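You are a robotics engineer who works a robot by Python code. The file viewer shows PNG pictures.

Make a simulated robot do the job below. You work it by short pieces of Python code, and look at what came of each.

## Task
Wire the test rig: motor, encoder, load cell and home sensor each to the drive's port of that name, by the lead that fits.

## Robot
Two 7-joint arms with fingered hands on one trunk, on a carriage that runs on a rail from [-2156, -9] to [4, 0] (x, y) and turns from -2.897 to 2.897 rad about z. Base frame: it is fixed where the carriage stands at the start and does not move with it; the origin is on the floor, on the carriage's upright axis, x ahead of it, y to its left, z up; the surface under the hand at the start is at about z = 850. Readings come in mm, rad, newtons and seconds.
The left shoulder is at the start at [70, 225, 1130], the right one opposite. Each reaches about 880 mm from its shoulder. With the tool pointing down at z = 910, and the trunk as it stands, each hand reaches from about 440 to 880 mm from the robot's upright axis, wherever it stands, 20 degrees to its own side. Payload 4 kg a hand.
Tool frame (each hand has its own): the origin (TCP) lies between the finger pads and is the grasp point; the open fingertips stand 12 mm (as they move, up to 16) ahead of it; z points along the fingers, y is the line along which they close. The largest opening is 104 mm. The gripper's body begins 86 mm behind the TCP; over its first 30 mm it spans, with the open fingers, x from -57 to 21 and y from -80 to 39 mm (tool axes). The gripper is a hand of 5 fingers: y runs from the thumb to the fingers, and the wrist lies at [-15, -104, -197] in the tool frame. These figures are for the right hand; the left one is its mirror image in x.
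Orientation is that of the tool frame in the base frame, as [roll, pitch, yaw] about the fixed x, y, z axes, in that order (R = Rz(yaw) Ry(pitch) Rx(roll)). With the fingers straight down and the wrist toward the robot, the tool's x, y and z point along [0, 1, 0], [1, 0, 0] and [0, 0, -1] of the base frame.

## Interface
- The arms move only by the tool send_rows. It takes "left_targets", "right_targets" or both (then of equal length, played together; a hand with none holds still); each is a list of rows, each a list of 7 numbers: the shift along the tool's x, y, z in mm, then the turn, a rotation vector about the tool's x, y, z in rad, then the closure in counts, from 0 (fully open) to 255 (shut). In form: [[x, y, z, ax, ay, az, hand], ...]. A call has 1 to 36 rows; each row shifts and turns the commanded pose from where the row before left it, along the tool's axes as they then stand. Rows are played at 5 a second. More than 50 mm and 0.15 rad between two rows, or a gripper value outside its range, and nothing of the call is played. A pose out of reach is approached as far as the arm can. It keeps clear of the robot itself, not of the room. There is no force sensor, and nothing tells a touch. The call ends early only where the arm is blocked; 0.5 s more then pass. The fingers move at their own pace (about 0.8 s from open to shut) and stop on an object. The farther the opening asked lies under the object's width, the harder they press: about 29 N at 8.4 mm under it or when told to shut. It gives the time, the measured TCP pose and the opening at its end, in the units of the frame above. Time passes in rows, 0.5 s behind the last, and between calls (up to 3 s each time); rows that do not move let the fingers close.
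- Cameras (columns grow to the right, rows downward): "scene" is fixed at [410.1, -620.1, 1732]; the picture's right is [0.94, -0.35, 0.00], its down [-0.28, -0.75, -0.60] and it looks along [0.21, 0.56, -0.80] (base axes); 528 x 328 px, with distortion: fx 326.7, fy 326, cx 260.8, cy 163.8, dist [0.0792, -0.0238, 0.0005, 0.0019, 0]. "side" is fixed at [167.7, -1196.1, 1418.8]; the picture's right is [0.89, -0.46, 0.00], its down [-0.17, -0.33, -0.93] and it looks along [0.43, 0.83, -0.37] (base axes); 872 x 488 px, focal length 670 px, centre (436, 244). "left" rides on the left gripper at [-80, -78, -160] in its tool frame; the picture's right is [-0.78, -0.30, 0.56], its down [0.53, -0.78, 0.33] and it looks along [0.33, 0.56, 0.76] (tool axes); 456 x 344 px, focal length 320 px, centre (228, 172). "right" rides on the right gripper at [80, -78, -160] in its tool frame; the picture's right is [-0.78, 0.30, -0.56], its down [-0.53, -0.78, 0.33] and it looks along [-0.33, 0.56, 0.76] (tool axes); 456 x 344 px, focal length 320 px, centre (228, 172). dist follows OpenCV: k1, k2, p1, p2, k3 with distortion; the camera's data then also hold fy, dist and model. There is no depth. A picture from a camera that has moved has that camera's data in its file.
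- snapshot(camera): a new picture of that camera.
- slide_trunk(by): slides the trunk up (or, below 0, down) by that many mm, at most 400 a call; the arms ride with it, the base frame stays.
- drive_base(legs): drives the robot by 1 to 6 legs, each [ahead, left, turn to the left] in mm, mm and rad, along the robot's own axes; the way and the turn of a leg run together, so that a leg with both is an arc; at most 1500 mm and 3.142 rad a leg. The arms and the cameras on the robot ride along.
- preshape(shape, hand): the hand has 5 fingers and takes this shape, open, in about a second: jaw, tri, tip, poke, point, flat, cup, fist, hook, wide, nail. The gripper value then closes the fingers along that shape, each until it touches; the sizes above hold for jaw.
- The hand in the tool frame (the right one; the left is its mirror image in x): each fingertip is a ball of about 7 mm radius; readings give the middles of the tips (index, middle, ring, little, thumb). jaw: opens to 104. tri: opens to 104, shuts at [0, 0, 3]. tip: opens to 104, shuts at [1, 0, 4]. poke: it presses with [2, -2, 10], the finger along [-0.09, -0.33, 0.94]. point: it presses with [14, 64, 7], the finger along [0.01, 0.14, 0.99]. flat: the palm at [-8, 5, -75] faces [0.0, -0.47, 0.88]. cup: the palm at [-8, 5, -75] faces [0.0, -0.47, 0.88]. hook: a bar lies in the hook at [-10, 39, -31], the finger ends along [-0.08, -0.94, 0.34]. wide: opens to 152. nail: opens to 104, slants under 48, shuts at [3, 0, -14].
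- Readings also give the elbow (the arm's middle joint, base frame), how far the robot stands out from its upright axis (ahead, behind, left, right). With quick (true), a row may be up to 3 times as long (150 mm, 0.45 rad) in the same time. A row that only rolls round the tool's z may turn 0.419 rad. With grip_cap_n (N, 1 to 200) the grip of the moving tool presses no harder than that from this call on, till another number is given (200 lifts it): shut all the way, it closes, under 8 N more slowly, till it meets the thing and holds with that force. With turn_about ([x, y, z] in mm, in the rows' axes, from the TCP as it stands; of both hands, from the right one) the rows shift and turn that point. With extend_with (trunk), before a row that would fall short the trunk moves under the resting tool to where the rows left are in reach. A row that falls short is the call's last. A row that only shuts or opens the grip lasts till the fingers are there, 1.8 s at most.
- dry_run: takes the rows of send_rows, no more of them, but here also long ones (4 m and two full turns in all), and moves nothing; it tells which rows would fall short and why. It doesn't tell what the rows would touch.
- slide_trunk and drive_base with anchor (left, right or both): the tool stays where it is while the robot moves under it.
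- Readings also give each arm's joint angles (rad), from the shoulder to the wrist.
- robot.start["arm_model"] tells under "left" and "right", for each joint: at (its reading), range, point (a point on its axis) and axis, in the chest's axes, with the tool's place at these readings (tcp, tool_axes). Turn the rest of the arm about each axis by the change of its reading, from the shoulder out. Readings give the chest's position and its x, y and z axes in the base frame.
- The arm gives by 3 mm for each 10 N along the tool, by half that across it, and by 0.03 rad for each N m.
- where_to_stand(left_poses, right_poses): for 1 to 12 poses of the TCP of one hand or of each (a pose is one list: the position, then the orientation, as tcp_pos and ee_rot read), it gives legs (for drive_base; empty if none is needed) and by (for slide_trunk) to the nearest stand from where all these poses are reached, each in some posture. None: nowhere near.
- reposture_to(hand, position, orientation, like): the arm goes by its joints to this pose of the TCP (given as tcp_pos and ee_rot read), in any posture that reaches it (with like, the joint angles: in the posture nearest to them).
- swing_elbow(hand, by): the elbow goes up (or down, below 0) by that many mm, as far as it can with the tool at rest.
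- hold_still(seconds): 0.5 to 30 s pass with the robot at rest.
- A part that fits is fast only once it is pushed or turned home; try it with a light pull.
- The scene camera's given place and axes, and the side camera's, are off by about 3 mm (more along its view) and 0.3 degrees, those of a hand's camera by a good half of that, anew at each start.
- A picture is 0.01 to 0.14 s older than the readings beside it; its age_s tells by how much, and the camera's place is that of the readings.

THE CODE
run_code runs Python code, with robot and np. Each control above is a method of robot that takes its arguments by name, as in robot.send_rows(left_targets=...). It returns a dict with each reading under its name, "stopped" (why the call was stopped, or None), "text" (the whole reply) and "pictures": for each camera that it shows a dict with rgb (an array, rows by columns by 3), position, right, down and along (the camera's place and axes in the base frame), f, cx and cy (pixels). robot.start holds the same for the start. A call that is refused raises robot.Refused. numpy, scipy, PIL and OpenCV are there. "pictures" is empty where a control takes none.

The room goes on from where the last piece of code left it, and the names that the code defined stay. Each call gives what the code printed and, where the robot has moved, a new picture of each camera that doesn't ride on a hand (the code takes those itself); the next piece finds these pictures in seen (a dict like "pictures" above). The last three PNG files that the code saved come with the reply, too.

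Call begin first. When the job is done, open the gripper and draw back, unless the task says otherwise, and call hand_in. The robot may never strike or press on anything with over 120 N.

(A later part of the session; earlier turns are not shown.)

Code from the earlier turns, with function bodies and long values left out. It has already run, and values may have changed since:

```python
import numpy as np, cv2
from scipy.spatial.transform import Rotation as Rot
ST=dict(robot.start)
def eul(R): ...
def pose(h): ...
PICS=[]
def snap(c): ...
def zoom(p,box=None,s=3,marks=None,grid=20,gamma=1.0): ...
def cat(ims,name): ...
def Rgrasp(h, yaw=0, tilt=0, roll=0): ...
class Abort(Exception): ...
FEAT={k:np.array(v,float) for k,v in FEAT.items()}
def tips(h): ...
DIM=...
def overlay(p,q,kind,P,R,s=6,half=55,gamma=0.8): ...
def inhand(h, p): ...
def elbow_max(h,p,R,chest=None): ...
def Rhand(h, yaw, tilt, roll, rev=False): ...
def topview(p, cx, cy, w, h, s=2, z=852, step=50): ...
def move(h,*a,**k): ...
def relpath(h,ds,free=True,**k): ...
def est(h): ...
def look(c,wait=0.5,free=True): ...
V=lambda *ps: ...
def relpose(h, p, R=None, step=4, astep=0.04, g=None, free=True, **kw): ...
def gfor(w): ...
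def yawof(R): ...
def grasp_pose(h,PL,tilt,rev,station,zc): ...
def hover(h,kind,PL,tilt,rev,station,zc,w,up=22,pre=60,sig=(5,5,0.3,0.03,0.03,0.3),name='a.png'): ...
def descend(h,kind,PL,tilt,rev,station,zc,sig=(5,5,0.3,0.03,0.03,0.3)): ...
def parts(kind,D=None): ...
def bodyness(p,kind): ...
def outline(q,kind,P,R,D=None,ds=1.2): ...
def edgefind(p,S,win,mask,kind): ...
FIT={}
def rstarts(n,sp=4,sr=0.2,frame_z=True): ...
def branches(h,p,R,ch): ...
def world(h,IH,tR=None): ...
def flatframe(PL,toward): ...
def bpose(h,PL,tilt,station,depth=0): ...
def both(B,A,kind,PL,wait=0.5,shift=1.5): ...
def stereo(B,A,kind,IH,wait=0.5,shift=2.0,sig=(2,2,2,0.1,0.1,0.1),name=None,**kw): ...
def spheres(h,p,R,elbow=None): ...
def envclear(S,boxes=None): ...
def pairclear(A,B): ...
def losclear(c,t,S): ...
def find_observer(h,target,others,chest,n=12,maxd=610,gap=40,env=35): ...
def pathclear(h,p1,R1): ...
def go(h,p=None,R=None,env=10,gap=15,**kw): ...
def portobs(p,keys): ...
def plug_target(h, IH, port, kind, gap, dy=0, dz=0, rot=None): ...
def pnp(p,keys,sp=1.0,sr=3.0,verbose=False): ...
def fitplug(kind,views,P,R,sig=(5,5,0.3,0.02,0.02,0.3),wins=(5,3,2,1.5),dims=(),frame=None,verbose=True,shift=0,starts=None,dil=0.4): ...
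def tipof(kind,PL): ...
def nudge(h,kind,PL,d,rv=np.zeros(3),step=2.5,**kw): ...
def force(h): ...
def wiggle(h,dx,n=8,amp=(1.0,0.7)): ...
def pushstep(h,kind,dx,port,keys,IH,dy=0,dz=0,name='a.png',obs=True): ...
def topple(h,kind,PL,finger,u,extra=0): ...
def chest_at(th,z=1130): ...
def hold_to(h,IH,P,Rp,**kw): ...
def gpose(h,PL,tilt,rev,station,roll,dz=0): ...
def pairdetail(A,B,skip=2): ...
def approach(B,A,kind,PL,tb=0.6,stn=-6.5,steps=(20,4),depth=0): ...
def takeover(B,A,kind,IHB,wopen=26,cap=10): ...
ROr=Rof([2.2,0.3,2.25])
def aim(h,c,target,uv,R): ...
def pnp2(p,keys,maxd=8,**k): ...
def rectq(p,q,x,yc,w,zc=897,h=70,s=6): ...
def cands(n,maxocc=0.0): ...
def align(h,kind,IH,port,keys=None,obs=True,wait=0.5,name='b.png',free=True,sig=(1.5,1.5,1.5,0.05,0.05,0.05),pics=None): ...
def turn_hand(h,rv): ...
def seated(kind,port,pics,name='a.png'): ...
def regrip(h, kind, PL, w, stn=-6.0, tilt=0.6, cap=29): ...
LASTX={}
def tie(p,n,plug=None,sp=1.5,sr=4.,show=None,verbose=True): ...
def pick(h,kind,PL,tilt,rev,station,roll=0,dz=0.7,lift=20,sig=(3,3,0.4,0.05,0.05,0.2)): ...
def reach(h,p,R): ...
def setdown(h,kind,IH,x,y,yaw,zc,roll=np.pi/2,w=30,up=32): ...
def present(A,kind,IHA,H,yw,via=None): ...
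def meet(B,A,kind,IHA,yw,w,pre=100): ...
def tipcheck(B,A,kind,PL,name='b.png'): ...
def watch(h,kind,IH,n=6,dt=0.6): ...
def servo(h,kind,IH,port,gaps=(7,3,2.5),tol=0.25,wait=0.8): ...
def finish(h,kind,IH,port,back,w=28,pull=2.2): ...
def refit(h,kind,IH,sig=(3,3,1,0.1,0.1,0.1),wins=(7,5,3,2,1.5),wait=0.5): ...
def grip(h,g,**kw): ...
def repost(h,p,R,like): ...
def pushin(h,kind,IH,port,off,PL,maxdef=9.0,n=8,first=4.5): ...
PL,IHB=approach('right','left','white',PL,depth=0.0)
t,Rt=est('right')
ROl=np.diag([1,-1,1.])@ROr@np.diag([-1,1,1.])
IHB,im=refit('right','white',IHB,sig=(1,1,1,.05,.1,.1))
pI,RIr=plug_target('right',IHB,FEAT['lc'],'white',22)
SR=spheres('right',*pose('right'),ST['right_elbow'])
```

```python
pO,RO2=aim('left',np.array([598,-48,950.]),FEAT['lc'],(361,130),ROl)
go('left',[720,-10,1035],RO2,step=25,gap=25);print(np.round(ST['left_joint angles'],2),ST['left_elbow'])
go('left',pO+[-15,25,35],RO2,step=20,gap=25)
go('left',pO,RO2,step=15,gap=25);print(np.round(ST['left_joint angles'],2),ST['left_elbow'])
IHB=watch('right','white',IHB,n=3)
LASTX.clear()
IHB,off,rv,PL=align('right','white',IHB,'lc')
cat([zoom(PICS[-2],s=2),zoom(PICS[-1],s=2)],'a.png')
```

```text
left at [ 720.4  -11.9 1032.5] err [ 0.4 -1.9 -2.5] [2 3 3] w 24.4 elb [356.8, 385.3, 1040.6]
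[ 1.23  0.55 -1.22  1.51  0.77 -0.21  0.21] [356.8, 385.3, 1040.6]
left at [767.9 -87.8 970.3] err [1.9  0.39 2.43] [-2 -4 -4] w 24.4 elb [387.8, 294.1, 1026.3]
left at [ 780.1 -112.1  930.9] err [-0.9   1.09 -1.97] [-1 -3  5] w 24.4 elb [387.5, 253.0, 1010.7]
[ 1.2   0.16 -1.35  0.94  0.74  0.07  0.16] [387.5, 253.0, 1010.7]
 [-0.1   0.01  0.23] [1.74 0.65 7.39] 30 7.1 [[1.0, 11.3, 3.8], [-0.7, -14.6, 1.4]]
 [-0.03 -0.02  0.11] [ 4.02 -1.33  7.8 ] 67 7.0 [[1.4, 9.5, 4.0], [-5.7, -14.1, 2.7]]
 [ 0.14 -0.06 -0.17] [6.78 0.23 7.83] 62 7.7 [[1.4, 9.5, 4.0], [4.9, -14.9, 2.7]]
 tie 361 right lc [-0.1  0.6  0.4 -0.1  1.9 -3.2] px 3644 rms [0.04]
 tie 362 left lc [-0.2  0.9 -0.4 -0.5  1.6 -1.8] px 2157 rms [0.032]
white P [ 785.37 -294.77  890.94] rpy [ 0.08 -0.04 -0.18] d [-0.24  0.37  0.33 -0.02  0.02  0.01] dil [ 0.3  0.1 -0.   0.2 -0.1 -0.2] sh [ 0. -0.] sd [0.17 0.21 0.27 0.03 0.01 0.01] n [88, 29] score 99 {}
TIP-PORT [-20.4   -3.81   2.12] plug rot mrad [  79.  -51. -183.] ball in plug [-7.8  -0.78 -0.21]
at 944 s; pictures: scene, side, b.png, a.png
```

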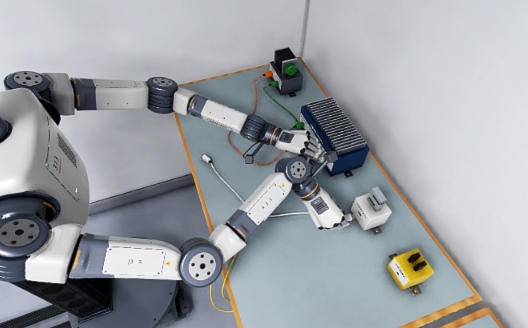

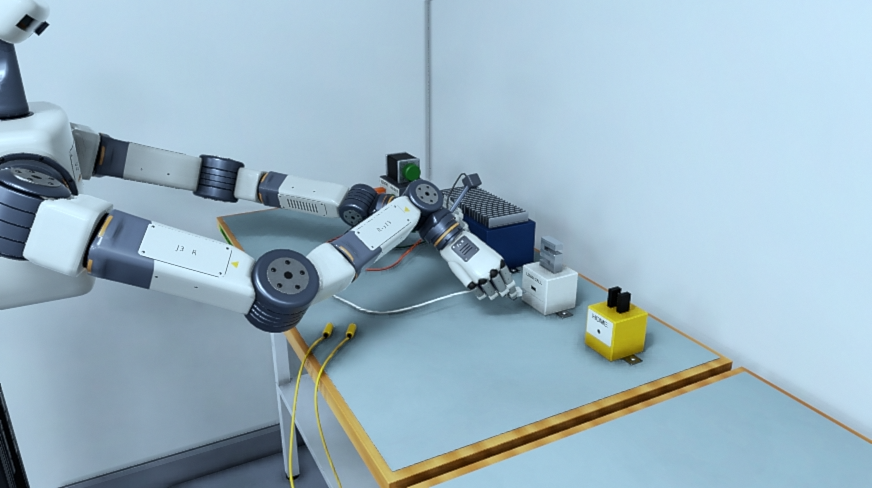

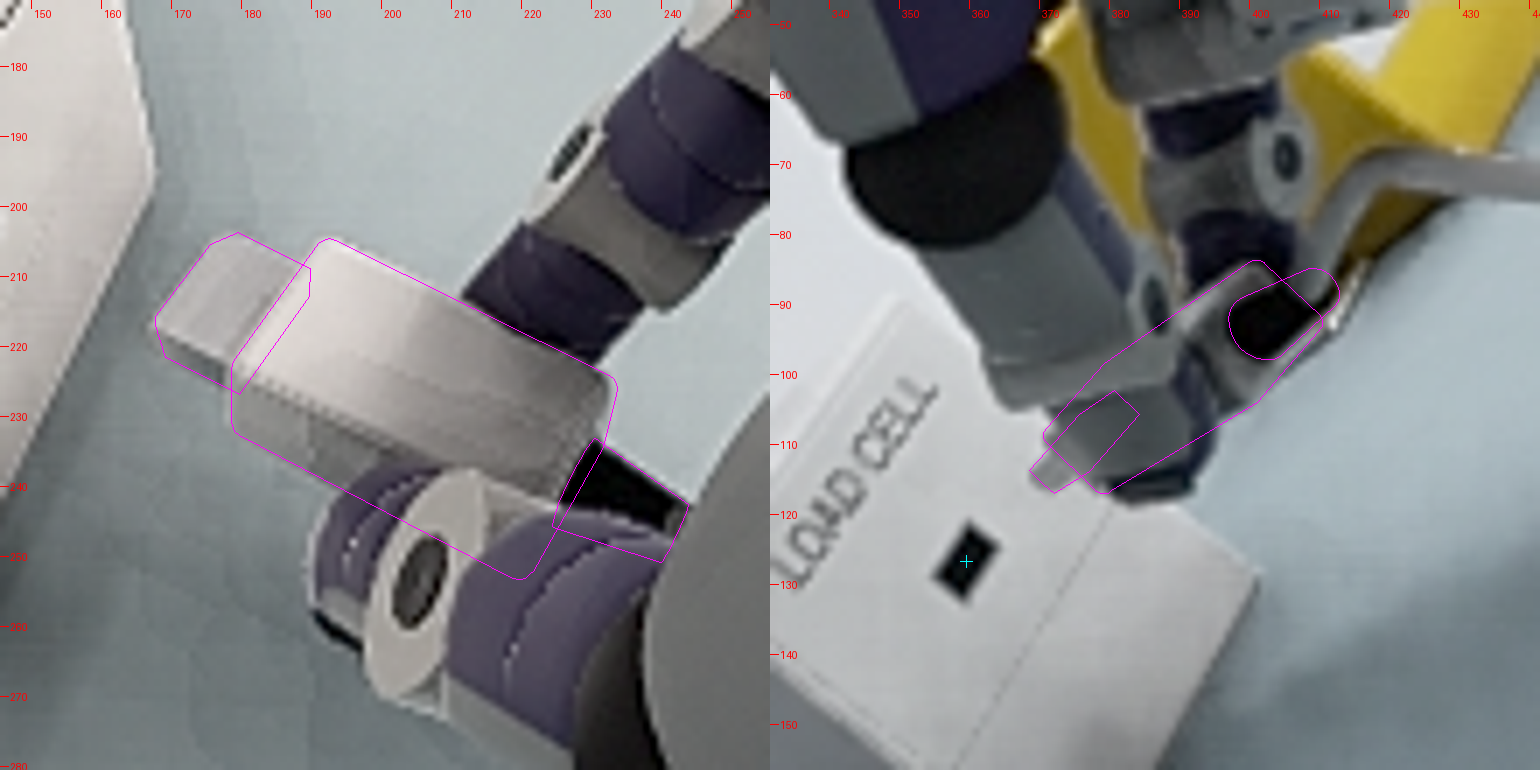

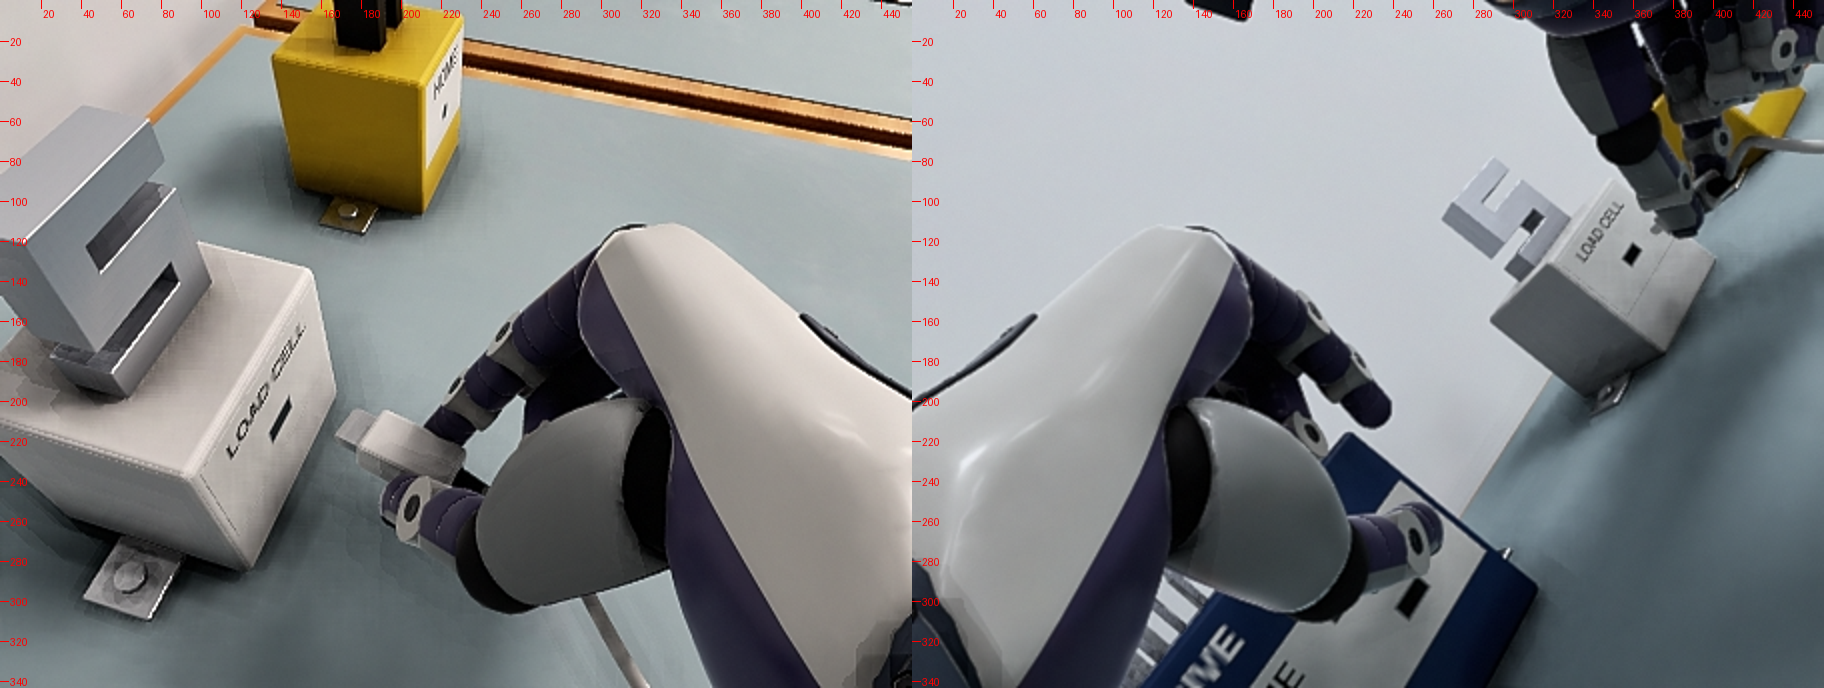

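```python
grip('right',255,grip_cap_n=16)
IH0=(np.array([4.4,-1.3,7.8]),Rgrasp('right',0,0.6).T)
for i in range(6):
    a=look('right',0.6,free=False);q=inhand('right',a)
    I2=fitplug('white',[(a,q)],*IH0,sig=(2,2,0.7,.06,.06,.2),wins=(7,5,3,2,1.5),verbose=False,frame=IH0[1],starts=[np.r_[0,0,0,0,0,z] for z in (0,-0.15,0.15)])
    print(Rot.from_matrix(Rgrasp('right',0,0.6)@I2[1]).as_rotvec().round(3),I2[0],round(FIT['score']),ST['right_width'],np.array(ST['right_fingertips'])[[0,4]].tolist())
overlay(a,q,'white',*I2).save('a.png');IHB=I2
```

```text
right width 8.2 tips [[1.4, 9.5, 4.0], [-8.0, -2.6, -58.7], [-25.2, -4.2, -64.9], [-37.1, -5.9, -71.4], [-2.3, -16.0, 3.3]]
 settled 9.4
[-0.01 -0.04 -0.04] [ 5.29 -1.62  8.48] 62 9.5 [[0.9, 8.1, 4.1], [1.5, -16.1, 3.1]]
[-0.   -0.04 -0.03] [ 5.24 -1.77  8.4 ] 62 9.4 [[0.6, 10.1, 4.5], [1.5, -16.1, 3.1]]
[ 0.01 -0.04 -0.02] [ 4.84 -1.65  7.93] 73 9.4 [[0.6, 10.1, 4.5], [1.5, -16.1, 3.1]]
[ 0.01 -0.04 -0.02] [ 4.86 -1.67  7.93] 77 9.4 [[0.6, 10.1, 4.5], [1.5, -16.1, 3.1]]
[ 0.   -0.04 -0.02] [ 4.89 -1.59  8.02] 69 9.4 [[0.6, 10.1, 4.5], [1.5, -16.1, 3.1]]
[ 0.   -0.04 -0.02] [ 4.9  -1.53  8.03] 66 9.4 [[0.6, 10.1, 4.5], [1.5, -16.1, 3.1]]
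at 949 s; pictures: scene, side, a.png
```

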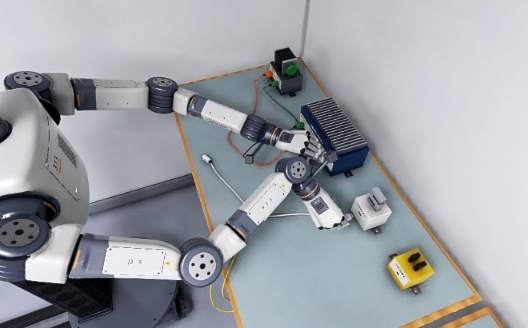

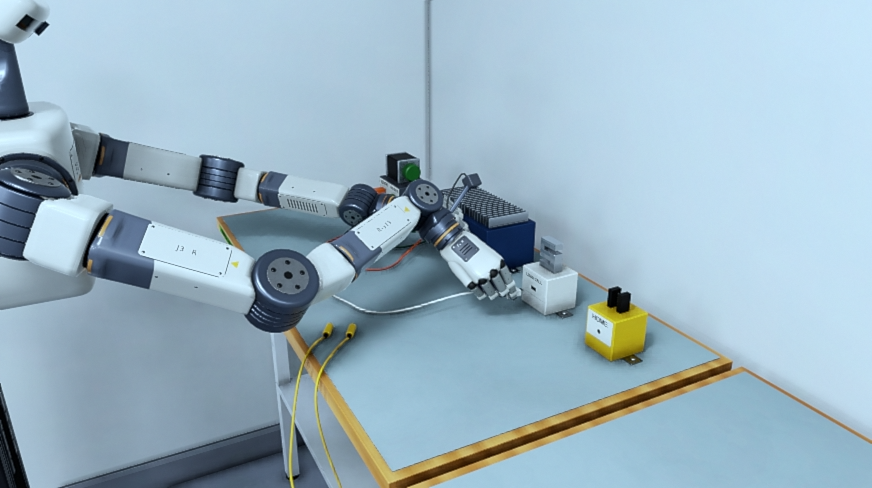

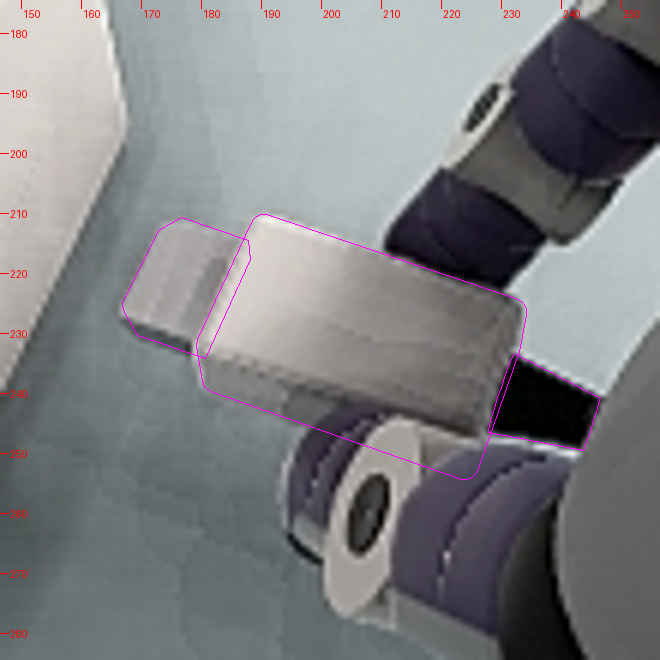

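```python
SC_MIN=70
IHB,off,rv,PL=align('right','white',IHB,'lc',name='a.png')
assert FIT['score']>SC_MIN
nudge('right','white',PL,np.array([-7,0,0])-off,-rv*np.array([0.5,0.6,1]),step=3)
IHB,off,rv,PL=align('right','white',IHB,'lc',wait=0.8)
```

```text
tie 369 right lc [-0.3  0.7  0.2 -0.5  2.  -3.3] px 3646 rms [0.038]
 tie 370 left lc [-0.   0.9 -0.5 -0.1  1.8 -2.2] px 2114 rms [0.031]
white P [ 783.81 -293.18  889.7 ] rpy [-0.06 -0.01 -0.01] d [-0.41  0.23  0.42 -0.02  0.03  0.03] dil [-0.  -0.2  0.1  0.  -0.1 -0.2] sh [-0. -0.] sd [0.21 0.2  0.27 0.04 0.01 0.01] n [107, 28] score 99 {}
TIP-PORT [-21.53   2.12   0.15] plug rot mrad [-59. -13.  -7.] ball in plug [-6.19 -0.99  0.63]
right at [ 792.  -299.2  892.9] dlag [ 0.9  -1.66 -0.18] [-5  3 -4] w 10.0
 tie 371 right lc [-0.4  0.6  1.5  0.5  3.  -2.4] px 2915 rms [0.071]
 tie 372 left lc [-0.5  0.4 -0.6  1.4  0.3 -0. ] px 1545 rms [0.075]
white P [ 798.45 -295.87  890.35] rpy [-0.02 -0.02  0.01] d [ 0.17 -0.07 -0.63  0.01 -0.02  0.02] dil [ 0.4  0.1  0.1  0.1  0.1 -0.2] sh [0. 0.] sd [0.17 0.15 0.28 0.04 0.01 0.01] n [113, 35] score 118 {}
TIP-PORT [-6.89 -0.02  1.02] plug rot mrad [-19. -23.  15.] ball in plug [-6.35 -0.82  1.39]
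at 952 s; pictures: scene, side, a.png, b.png
```

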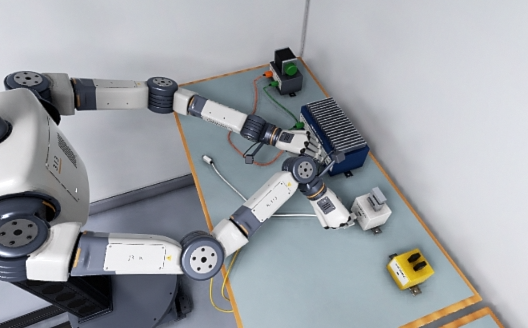

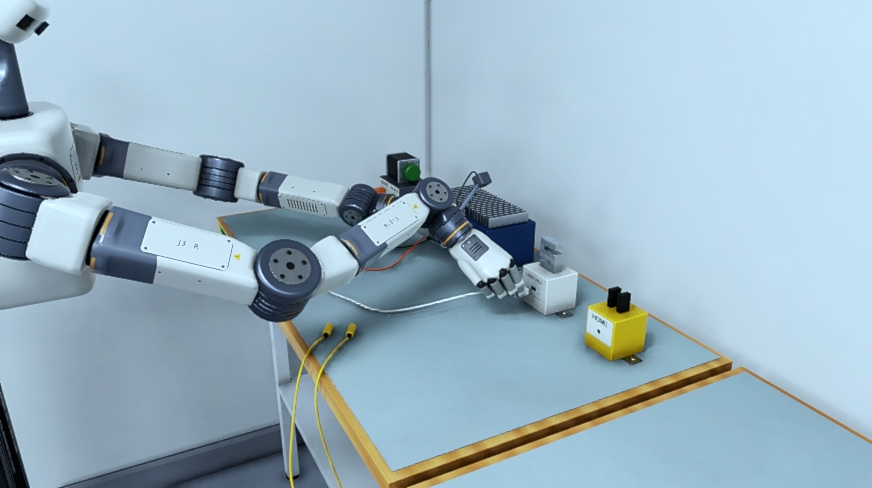

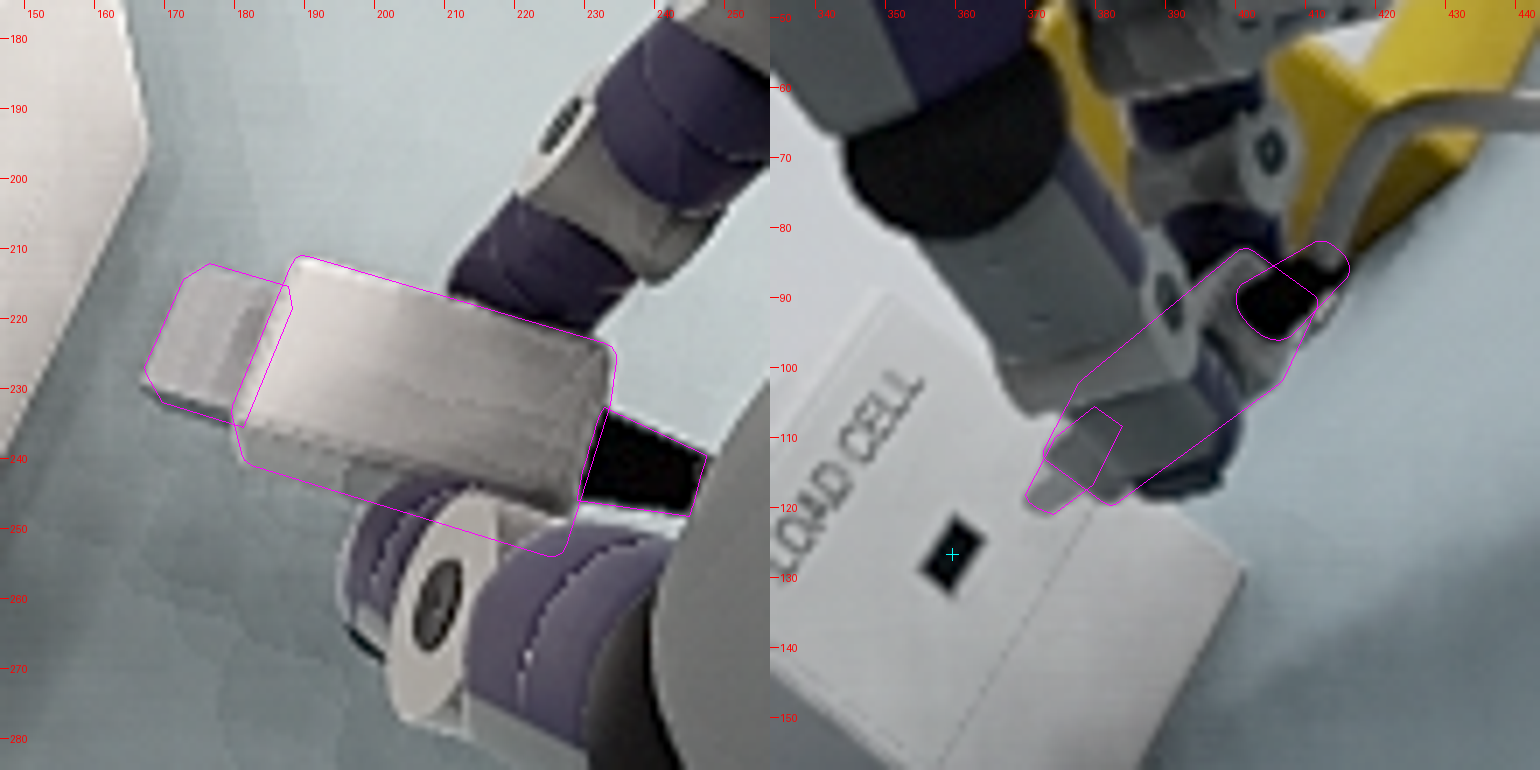

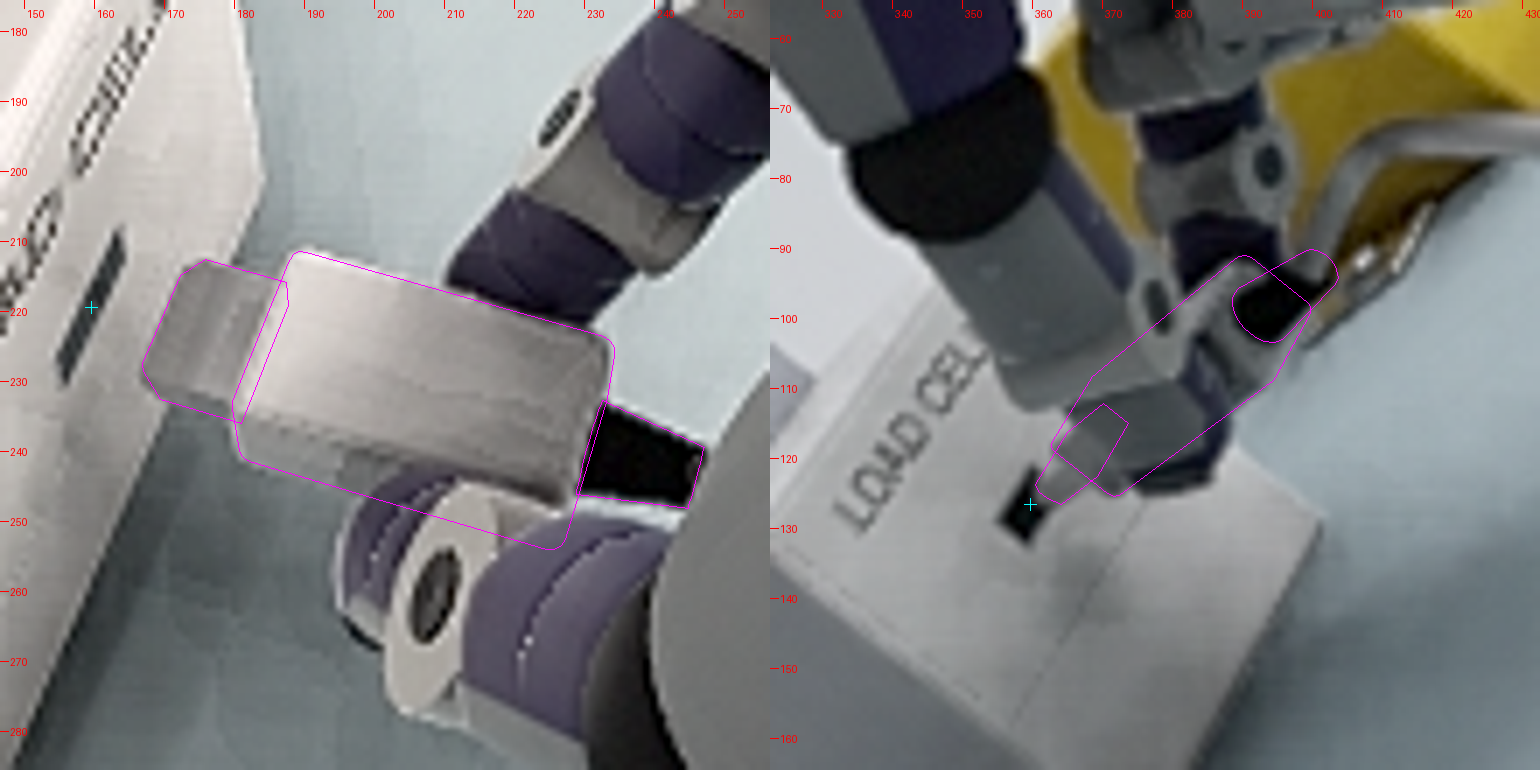

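```python
nudge('right','white',PL,np.array([-3,0,0])-off,-rv*np.array([0.5,0.6,1]),step=1.5)
IHB,off,rv,PL=align('right','white',IHB,'lc',wait=0.8,name='a.png')
if np.linalg.norm(off[1:])>0.3:
    nudge('right','white',PL,np.array([-2.3,0,0])-off,-rv*np.array([0.3,0.4,0.7]),step=1.5)
    IHB,off,rv,PL=align('right','white',IHB,'lc',wait=0.8,name='a.png')
```

```text
right at [ 794.7 -300.   893. ] dlag [-0.45 -2.43  0.44] [-2  0  3] w 9.6
 tie 373 right lc [ 0.3  0.8  1.4 -1.7  5.6  1.2] px 2424 rms [0.099, 0.099, 0.099, 0.099, 0.099, 0.099]
 tie 374 left lc [-0.3  0.8 -0.5  0.9  1.3 -1.3] px 1386 rms [0.092, 0.092, 0.092, 0.092, 0.092, 0.092]
white P [ 802.75 -295.96  890.14] rpy [-0.   -0.02  0.01] d [-0.12  0.2   0.39  0.01 -0.01  0.01] dil [ 0.4  0.1  0.1  0.1  0.  -0.2] sh [0. 0.] sd [0.17 0.17 0.34 0.04 0.02 0.01] n [117, 32] score 119 {}
TIP-PORT [-2.58 -0.23  0.76] plug rot mrad [ -2. -21.  10.] ball in plug [-6.22 -0.97  1.1 ]
right at [ 795.7 -298.8  892.3] dlag [ 0.22 -1.15  0.16] [ 0 -2  0] w 9.6
 tie 375 right lc [ 0.8  0.9  0.6  0.5  6.8 -1.1] px 2353 rms [0.1, 0.1, 0.1, 0.1, 0.1, 0.1]
 tie 376 left lc [-0.3  0.7 -0.6  1.1  1.2 -1. ] px 1314 rms [0.092, 0.092, 0.092, 0.092, 0.092, 0.092]
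white P [ 803.11 -295.25  888.9 ] rpy [ 0.   -0.01  0.  ] d [-0.04  0.12  0.28 -0.    0.   -0.  ] dil [ 0.3  0.   0.   0.   0.  -0.2] sh [-0.  0.] sd [0.17 0.15 0.3  0.04 0.01 0.01] n [118, 31] score 117 {}
TIP-PORT [-2.23  0.22 -0.78] plug rot mrad [ 0. -8.  0.] ball in plug [-6.18 -1.1   0.79]
at 955 s; pictures: scene, side, a.png
```

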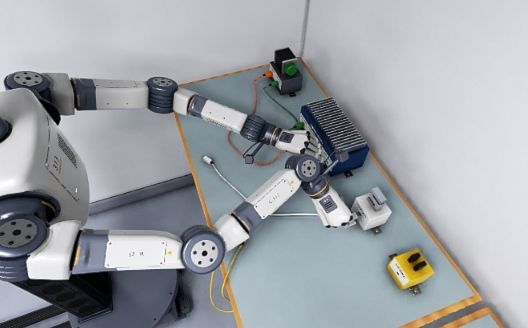

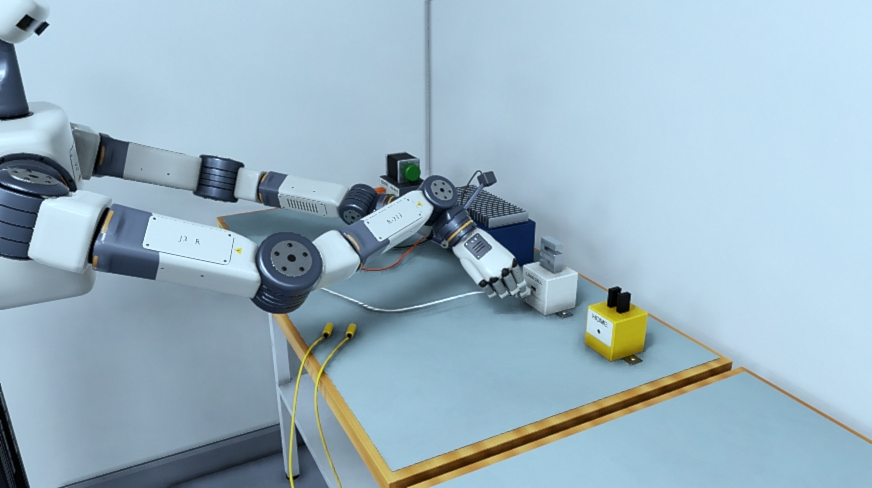

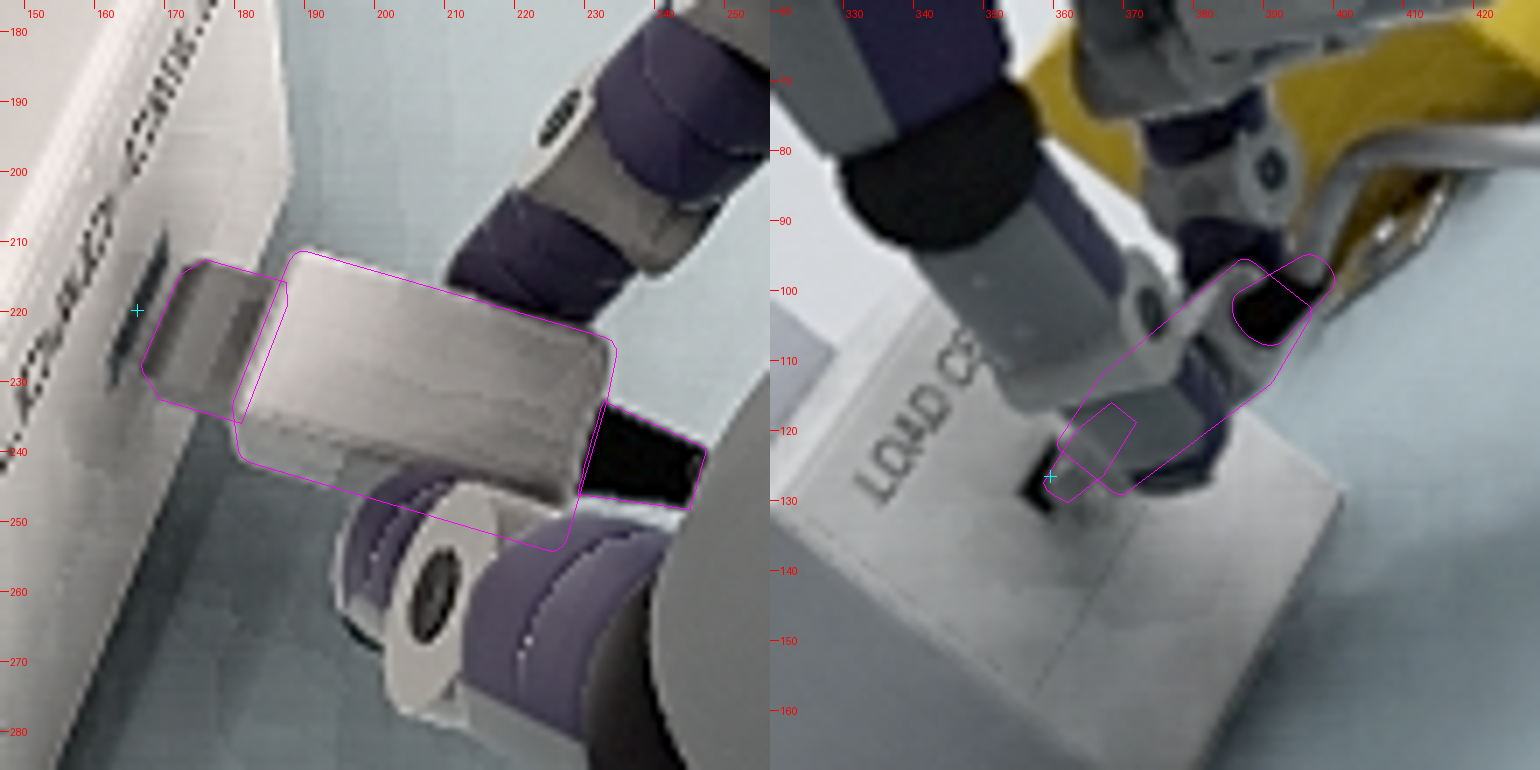

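```python
off=off*np.array([1,0.8,0.8])
IHB,off,PL,cmd,defl=pushin('right','white',IHB,'lc',off,PL,n=2,first=4);print(cmd,defl)
```

```text
right at [ 796.9 -298.7  890.8] lag [ 1.85 -0.49 -2.74] [-5 -6  4] w 9.6
right at [ 800.7 -299.5  891.9] lag [ 0.45 -1.29 -1.12] [-5 -5  5] w 9.7
 tie 377 right lc [ 0.7  1.3  0.2  0.9  4.3 -2.4] px 1902 rms [0.112, 0.112, 0.112, 0.112, 0.129, 0.112]
 tie 378 left lc [-0.3  0.2 -0.3  0.7  0.5 -0.9] px 1175 rms [0.103, 0.103, 0.103, 0.103, 0.103, 0.103]
white P [ 806.47 -296.41  888.42] rpy [-0.02 -0.01  0.  ] d [-2.02 -0.06  0.1  -0.02  0.    0.  ] dil [ 0.4 -0.  -0.2  0.2 -0.  -0.2] sh [-0.  0.] sd [0.17 0.18 0.34 0.04 0.02 0.01] n [102, 32] score 103 {}
TIP-PORT [ 1.14 -0.94 -1.29] plug rot mrad [-16.  -7.   0.] ball in plug [-4.17 -1.05  0.64]
== step 0 in 1.14 gap 8.46 deflection 2.9 force [-6. -8. -2.]
Traceback (most recent call last):
  File "code163", line 3, in <module>
    IHB,off,PL,cmd,defl=pushin('right','white',IHB,'lc',off,PL,n=2,first=4);print(cmd,defl)
                        ~~~~~~^^^^^^^^^^^^^^^^^^^^^^^^^^^^^^^^^^^^^^^^^^^^^
  File "code152", line 17, in pushin
    if i==0 and off[0]<1.2: raise Abort('did not enter')
                            ^^^^^^^^^^^^^^^^^^^^^^^^^^^^
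Abort: did not enter
at 958 s; pictures: scene, side, a.png
```

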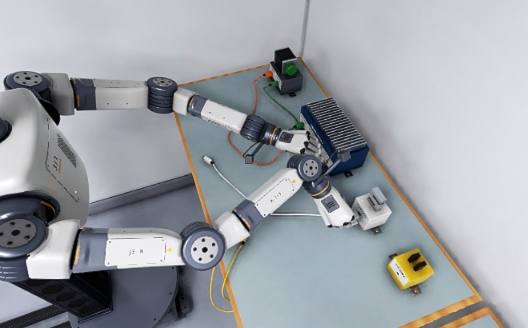

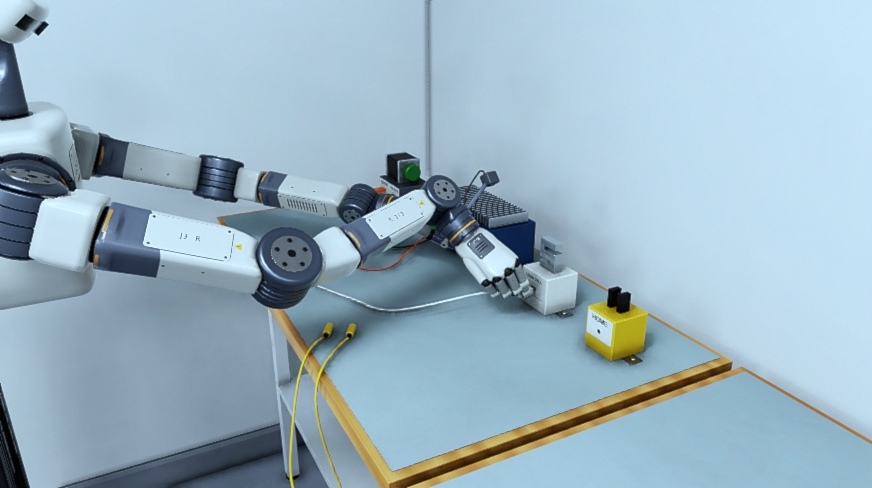

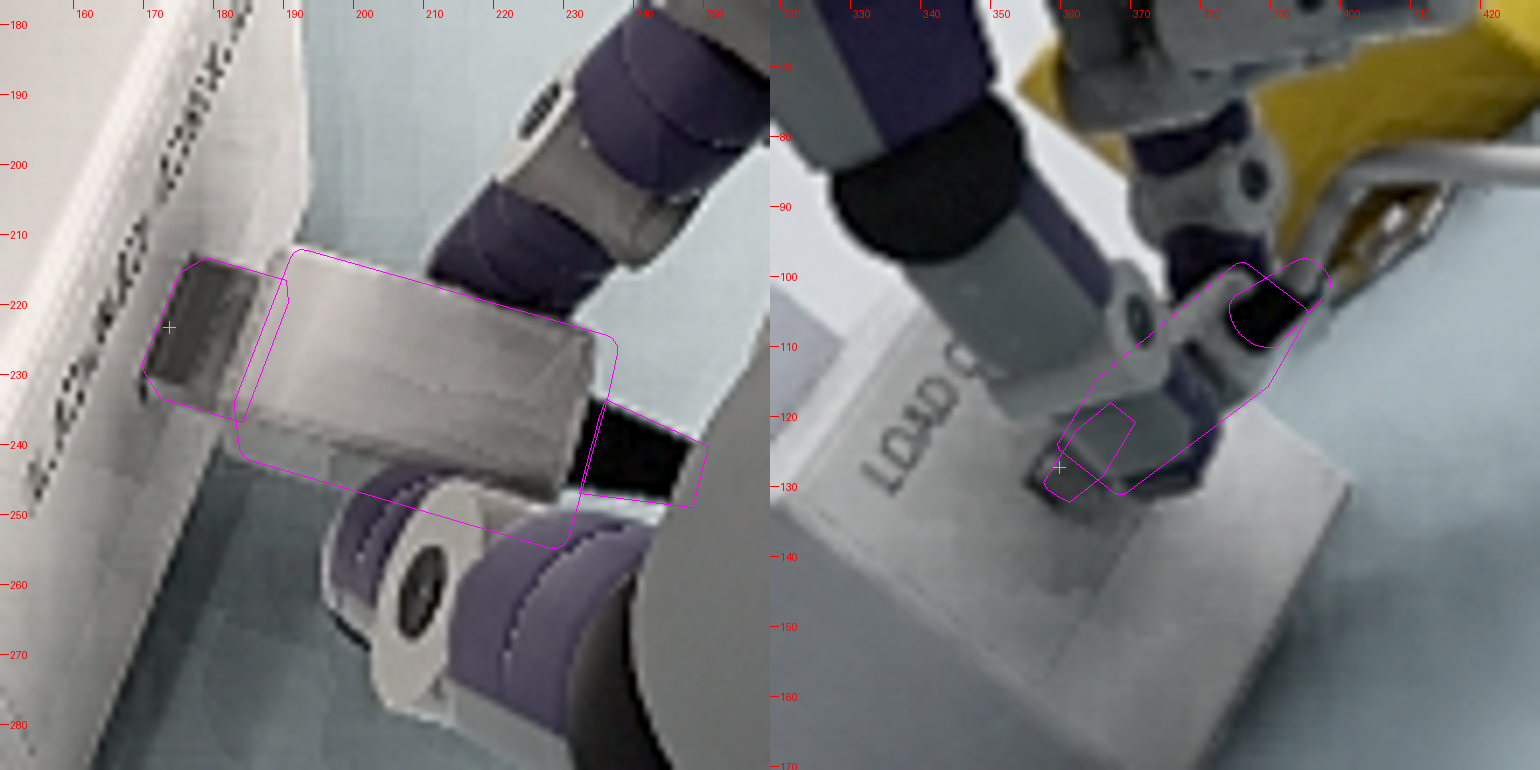

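```python
_fitplug0=fitplug;NOTIP=[False]
def fitplug(kind,*a,**k):
    if not NOTIP[0]: return _fitplug0(kind,*a,**k)
    tl=DIM[kind]['tl'];DIM[kind]['tl']=0.05
    try: return _fitplug0(kind,*a,**k)
    finally: DIM[kind]['tl']=tl
NOTIP[0]=True
IHB,off,rv,PL=align('right','white',IHB,'lc',pics=[PICS[-2],PICS[-1]],sig=(2,1.5,1.0,.04,.04,.05),name='a.png')
```

```text
tie 377 right lc [ 0.7  1.3  0.2  0.6  4.2 -2.4] px 1902 rms [0.112, 0.112, 0.112, 0.112, 0.129, 0.112]
 tie 378 left lc [-0.2  0.1 -0.3  0.7  0.6 -1.1] px 1174 rms [0.103, 0.103, 0.103, 0.103, 0.103, 0.103]
white P [ 807.79 -296.37  888.61] rpy [-0.01 -0.02  0.  ] d [-0.72  0.01  0.36 -0.01 -0.01  0.  ] dil [ 0.4  0.   0.   0.2 -0.  -0.1] sh [-0.  0.] sd [0.19 0.24 0.49 0.04 0.02 0.01] n [80, 25] score 85 {}
TIP-PORT [ 2.45 -0.84 -0.83] plug rot mrad [ -8. -18.   2.] ball in plug [-5.46 -1.1   0.45]
at 958 s; pictures: a.png
```

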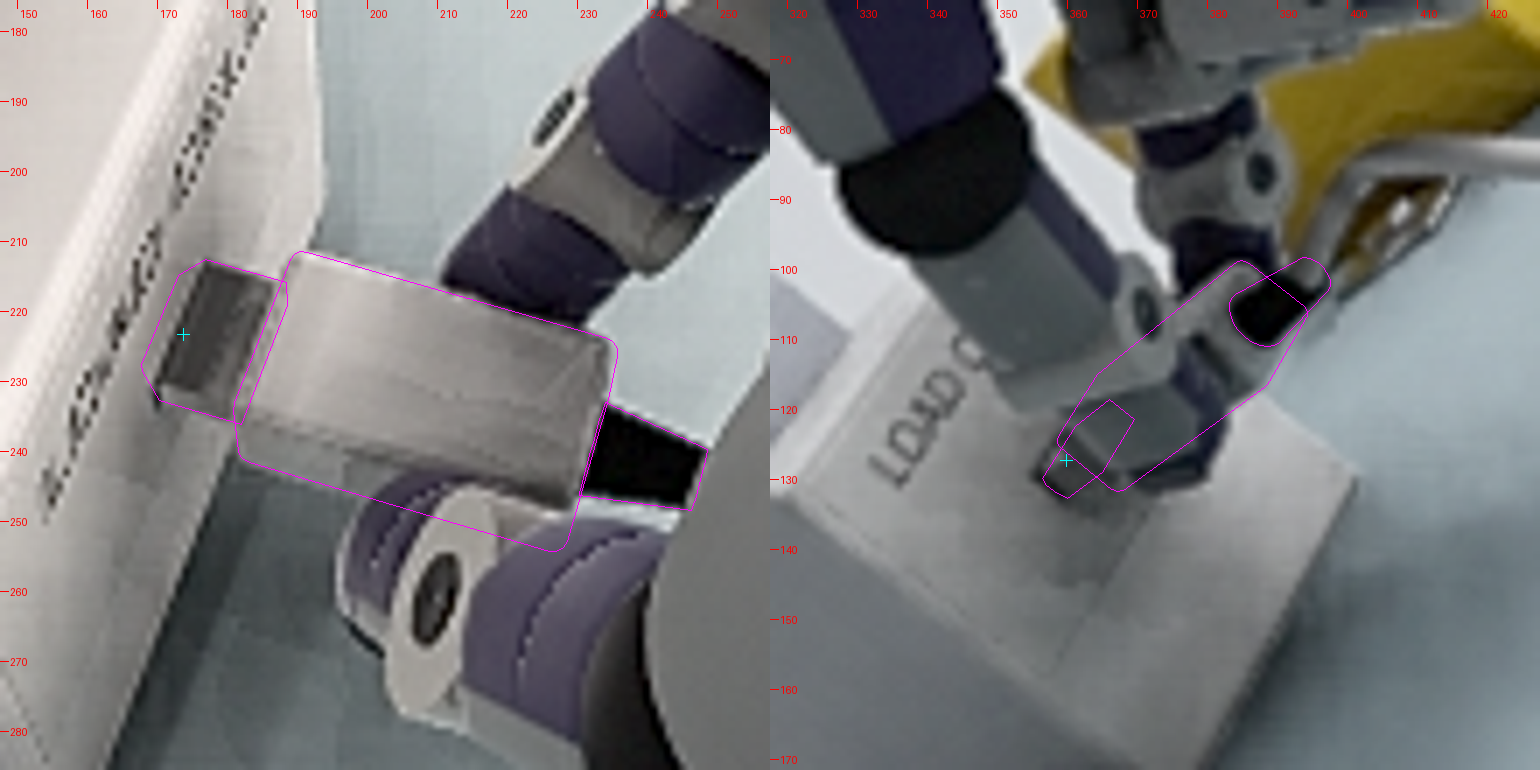

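```python
def pushmore(h,kind,IH,port,off,PL,S,maxdef=9.0,n=1,mx=5.0):
    sg=1 if h=='left' else -1;tl=DIM[kind]['tl'];NOTIP[0]=True
    try:
      for i in range(n):
        gap=tl-off[0];defl=S['defl']
        if gap<0.9 and defl>6.5: break
        dx=float(np.clip(maxdef-defl+min(gap,2.0),0,mx))
        if gap<0.9: dx=max(min(dx,7.5-defl),0)
        e=(PL[0]-PL[1][:,0]*6-FEAT[port])*0.7
        dy=float(np.clip(-e[1],-1,1))-0.04*dx*sg;dz=float(np.clip(-e[2],-1,1))-0.1*dx
        m=max(int(dx/0.9),1);ds=[[0,dy/2,dz/2]]+[[dx/m,dy/2/m,dz/2/m]]*m+[[0,0.5,0],[0,-1,0],[0,0.5,0.5],[0,0,-1],[0,0,0.5]]
        relpath(h,ds,step=3,free=False);S['cmd']=S['cmd']+[dx,dy,dz];x0=off[0]
        IH,off,rv,PL=align(h,kind,IH,port,free=False,name='a.png',sig=(2,1.5,1.0,.04,.04,.05))
        S['defl']=defl+dx-(off[0]-x0);print('== in',round(off[0],2),'gap',round(tl-off[0],2),'deflection',round(S['defl'],1),'force',force(h).round(),np.array(ST[h+'_fingertips'])[[0,4]].tolist())
        if np.abs(rv[1:]).max()>0.12: raise Abort('plug skewed')
    finally: NOTIP[0]=False
    return IH,off,PL
S=dict(defl=1.5,cmd=np.zeros(3))
IHB,off,PL=pushmore('right','white',IHB,'lc',off,PL,S,mx=4)
```

```text
right at [ 804.  -298.4  893.8] lag [-0.25 -0.99  0.21] [-5  0  3] w 10.0
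 tie 379 right lc [-0.4  0.2  0.2  0.2  3.4 -3.6] px 1591 rms [0.128, 0.128, 0.149, 0.127, 0.128, 0.127]
 tie 380 left lc [-0.2 -0.3 -0.1  0.3  0.6 -1.2] px 1053 rms [0.121, 0.121, 0.121, 0.121, 0.121, 0.121]
white P [ 809.45 -296.49  890.9 ] rpy [0.   0.03 0.04] d [-0.64 -0.01  0.23  0.01  0.04  0.04] dil [ 0.3  0.   0.  -0.  -0.  -0.2] sh [-0.  0.] sd [0.19 0.23 0.45 0.04 0.02 0.01] n [80, 22] score 78 {}
TIP-PORT [ 4.09 -0.05  0.39] plug rot mrad [ 2. 26. 40.] ball in plug [-4.87 -0.89  0.03]
== in 4.09 gap 5.51 deflection 3.9 force [-8. -6.  3.] [[1.0, 11.0, 4.1], [-0.6, -14.6, 3.0]]
at 961 s; pictures: scene, side, a.png
```

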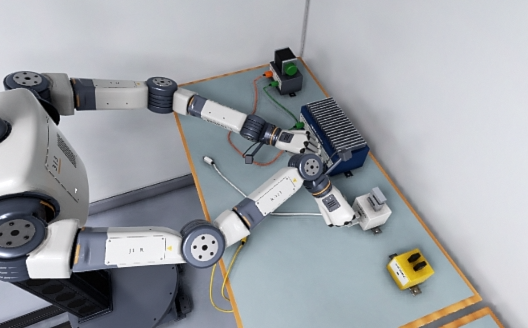

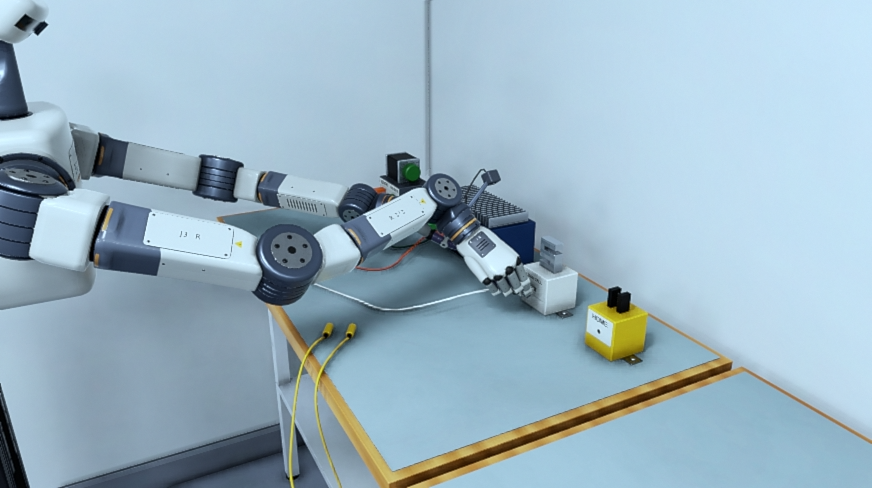

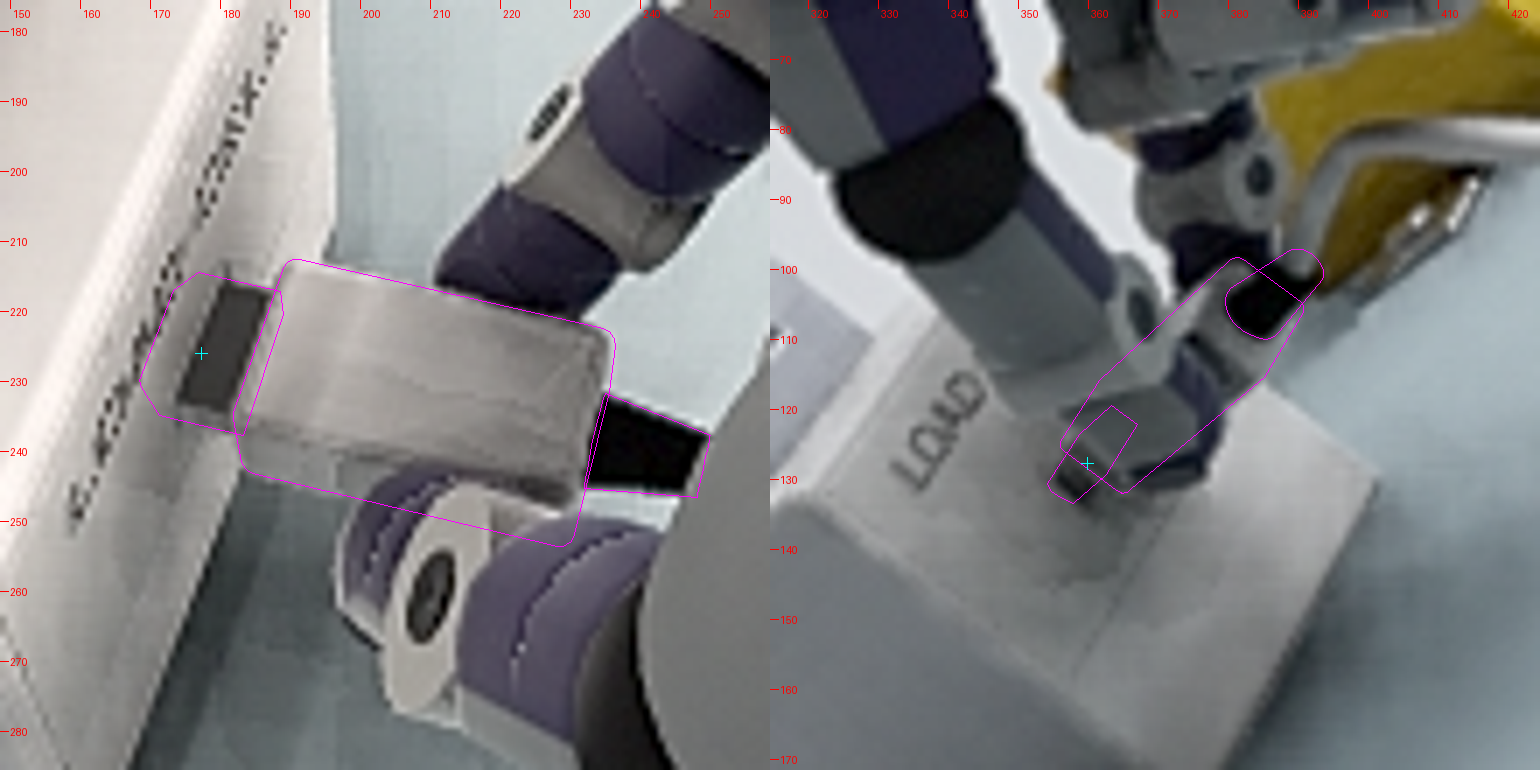

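```python
grip('right',255,grip_cap_n=22)
IHB,off,PL=pushmore('right','white',IHB,'lc',off,PL,S,mx=4,n=2)
```

```text
right width 9.1 tips [[1.0, 11.0, 4.1], [-8.0, -2.6, -58.7], [-25.2, -4.2, -64.9], [-37.1, -5.9, -71.4], [-0.8, -13.8, 2.0]]
 settled 9.2
right at [ 806.8 -297.3  892.6] lag [-1.45 -0.94  0.23] [-6 -3  3] w 9.1
 tie 381 right lc [-0.5  0.3  0.1  1.4 -2.  -2.2] px 1415 rms [0.15, 0.151, 0.162, 0.15, 0.151, 0.15]
 tie 382 left lc [-0.3 -0.3  0.  -0.1 -0.2 -1.6] px 903 rms [0.14, 0.14, 0.14, 0.14, 0.14, 0.14]
white P [ 812.33 -296.25  889.52] rpy [-0.    0.01  0.  ] d [-0.94 -1.27  0.   -0.01 -0.01 -0.04] dil [-0.1  0.  -0.2  0.   0.  -0.2] sh [-0.  0.] sd [0.25 0.29 0.41 0.04 0.02 0.02] n [64, 31] score 74 {}
TIP-PORT [ 7.   -0.71 -0.57] plug rot mrad [-1.  8.  3.] ball in plug [-3.89  0.18  0.08]
== in 7.0 gap 2.6 deflection 5.0 force [-14.  -5.   1.] [[1.0, 11.0, 4.1], [-0.8, -13.8, 2.0]]
right at [ 808.8 -298.3  892.7] lag [-3.45 -2.65  0.51] [-6 -1  1] w 9.1
 tie 383 right lc [ 2.5 -1.3  1.5 -1.4 -2.  -5.3] px 1042 rms [0.16, 0.139, 0.143, 0.159, 0.139, 0.163]
 tie 384 left lc [-0.6 -0.4  0.4 -0.2 -0.3 -1.8] px 937 rms [0.151, 0.152, 0.151, 0.151, 0.15, 0.151]
white P [ 816.93 -300.44  889.39] rpy [ 0.   -0.02 -0.01] d [-0.1  -0.95 -1.93  0.01 -0.03 -0.01] dil [ 0.1 -0.   0.  -0.   0.  -0.1] sh [0.1 0.1] sd [0.31 0.32 0.44 0.04 0.02 0.02] n [49, 27] score 58 {}
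TIP-PORT [11.59 -5.26 -0.04] plug rot mrad [  4. -19. -12.] ball in plug [-3.76  1.11  2.11]
== in 11.59 gap -1.99 deflection 4.4 force [-26. -17.  -0.] [[1.0, 11.0, 4.1], [-0.8, -13.8, 2.0]]
at 968 s; pictures: scene, side, a.png
```

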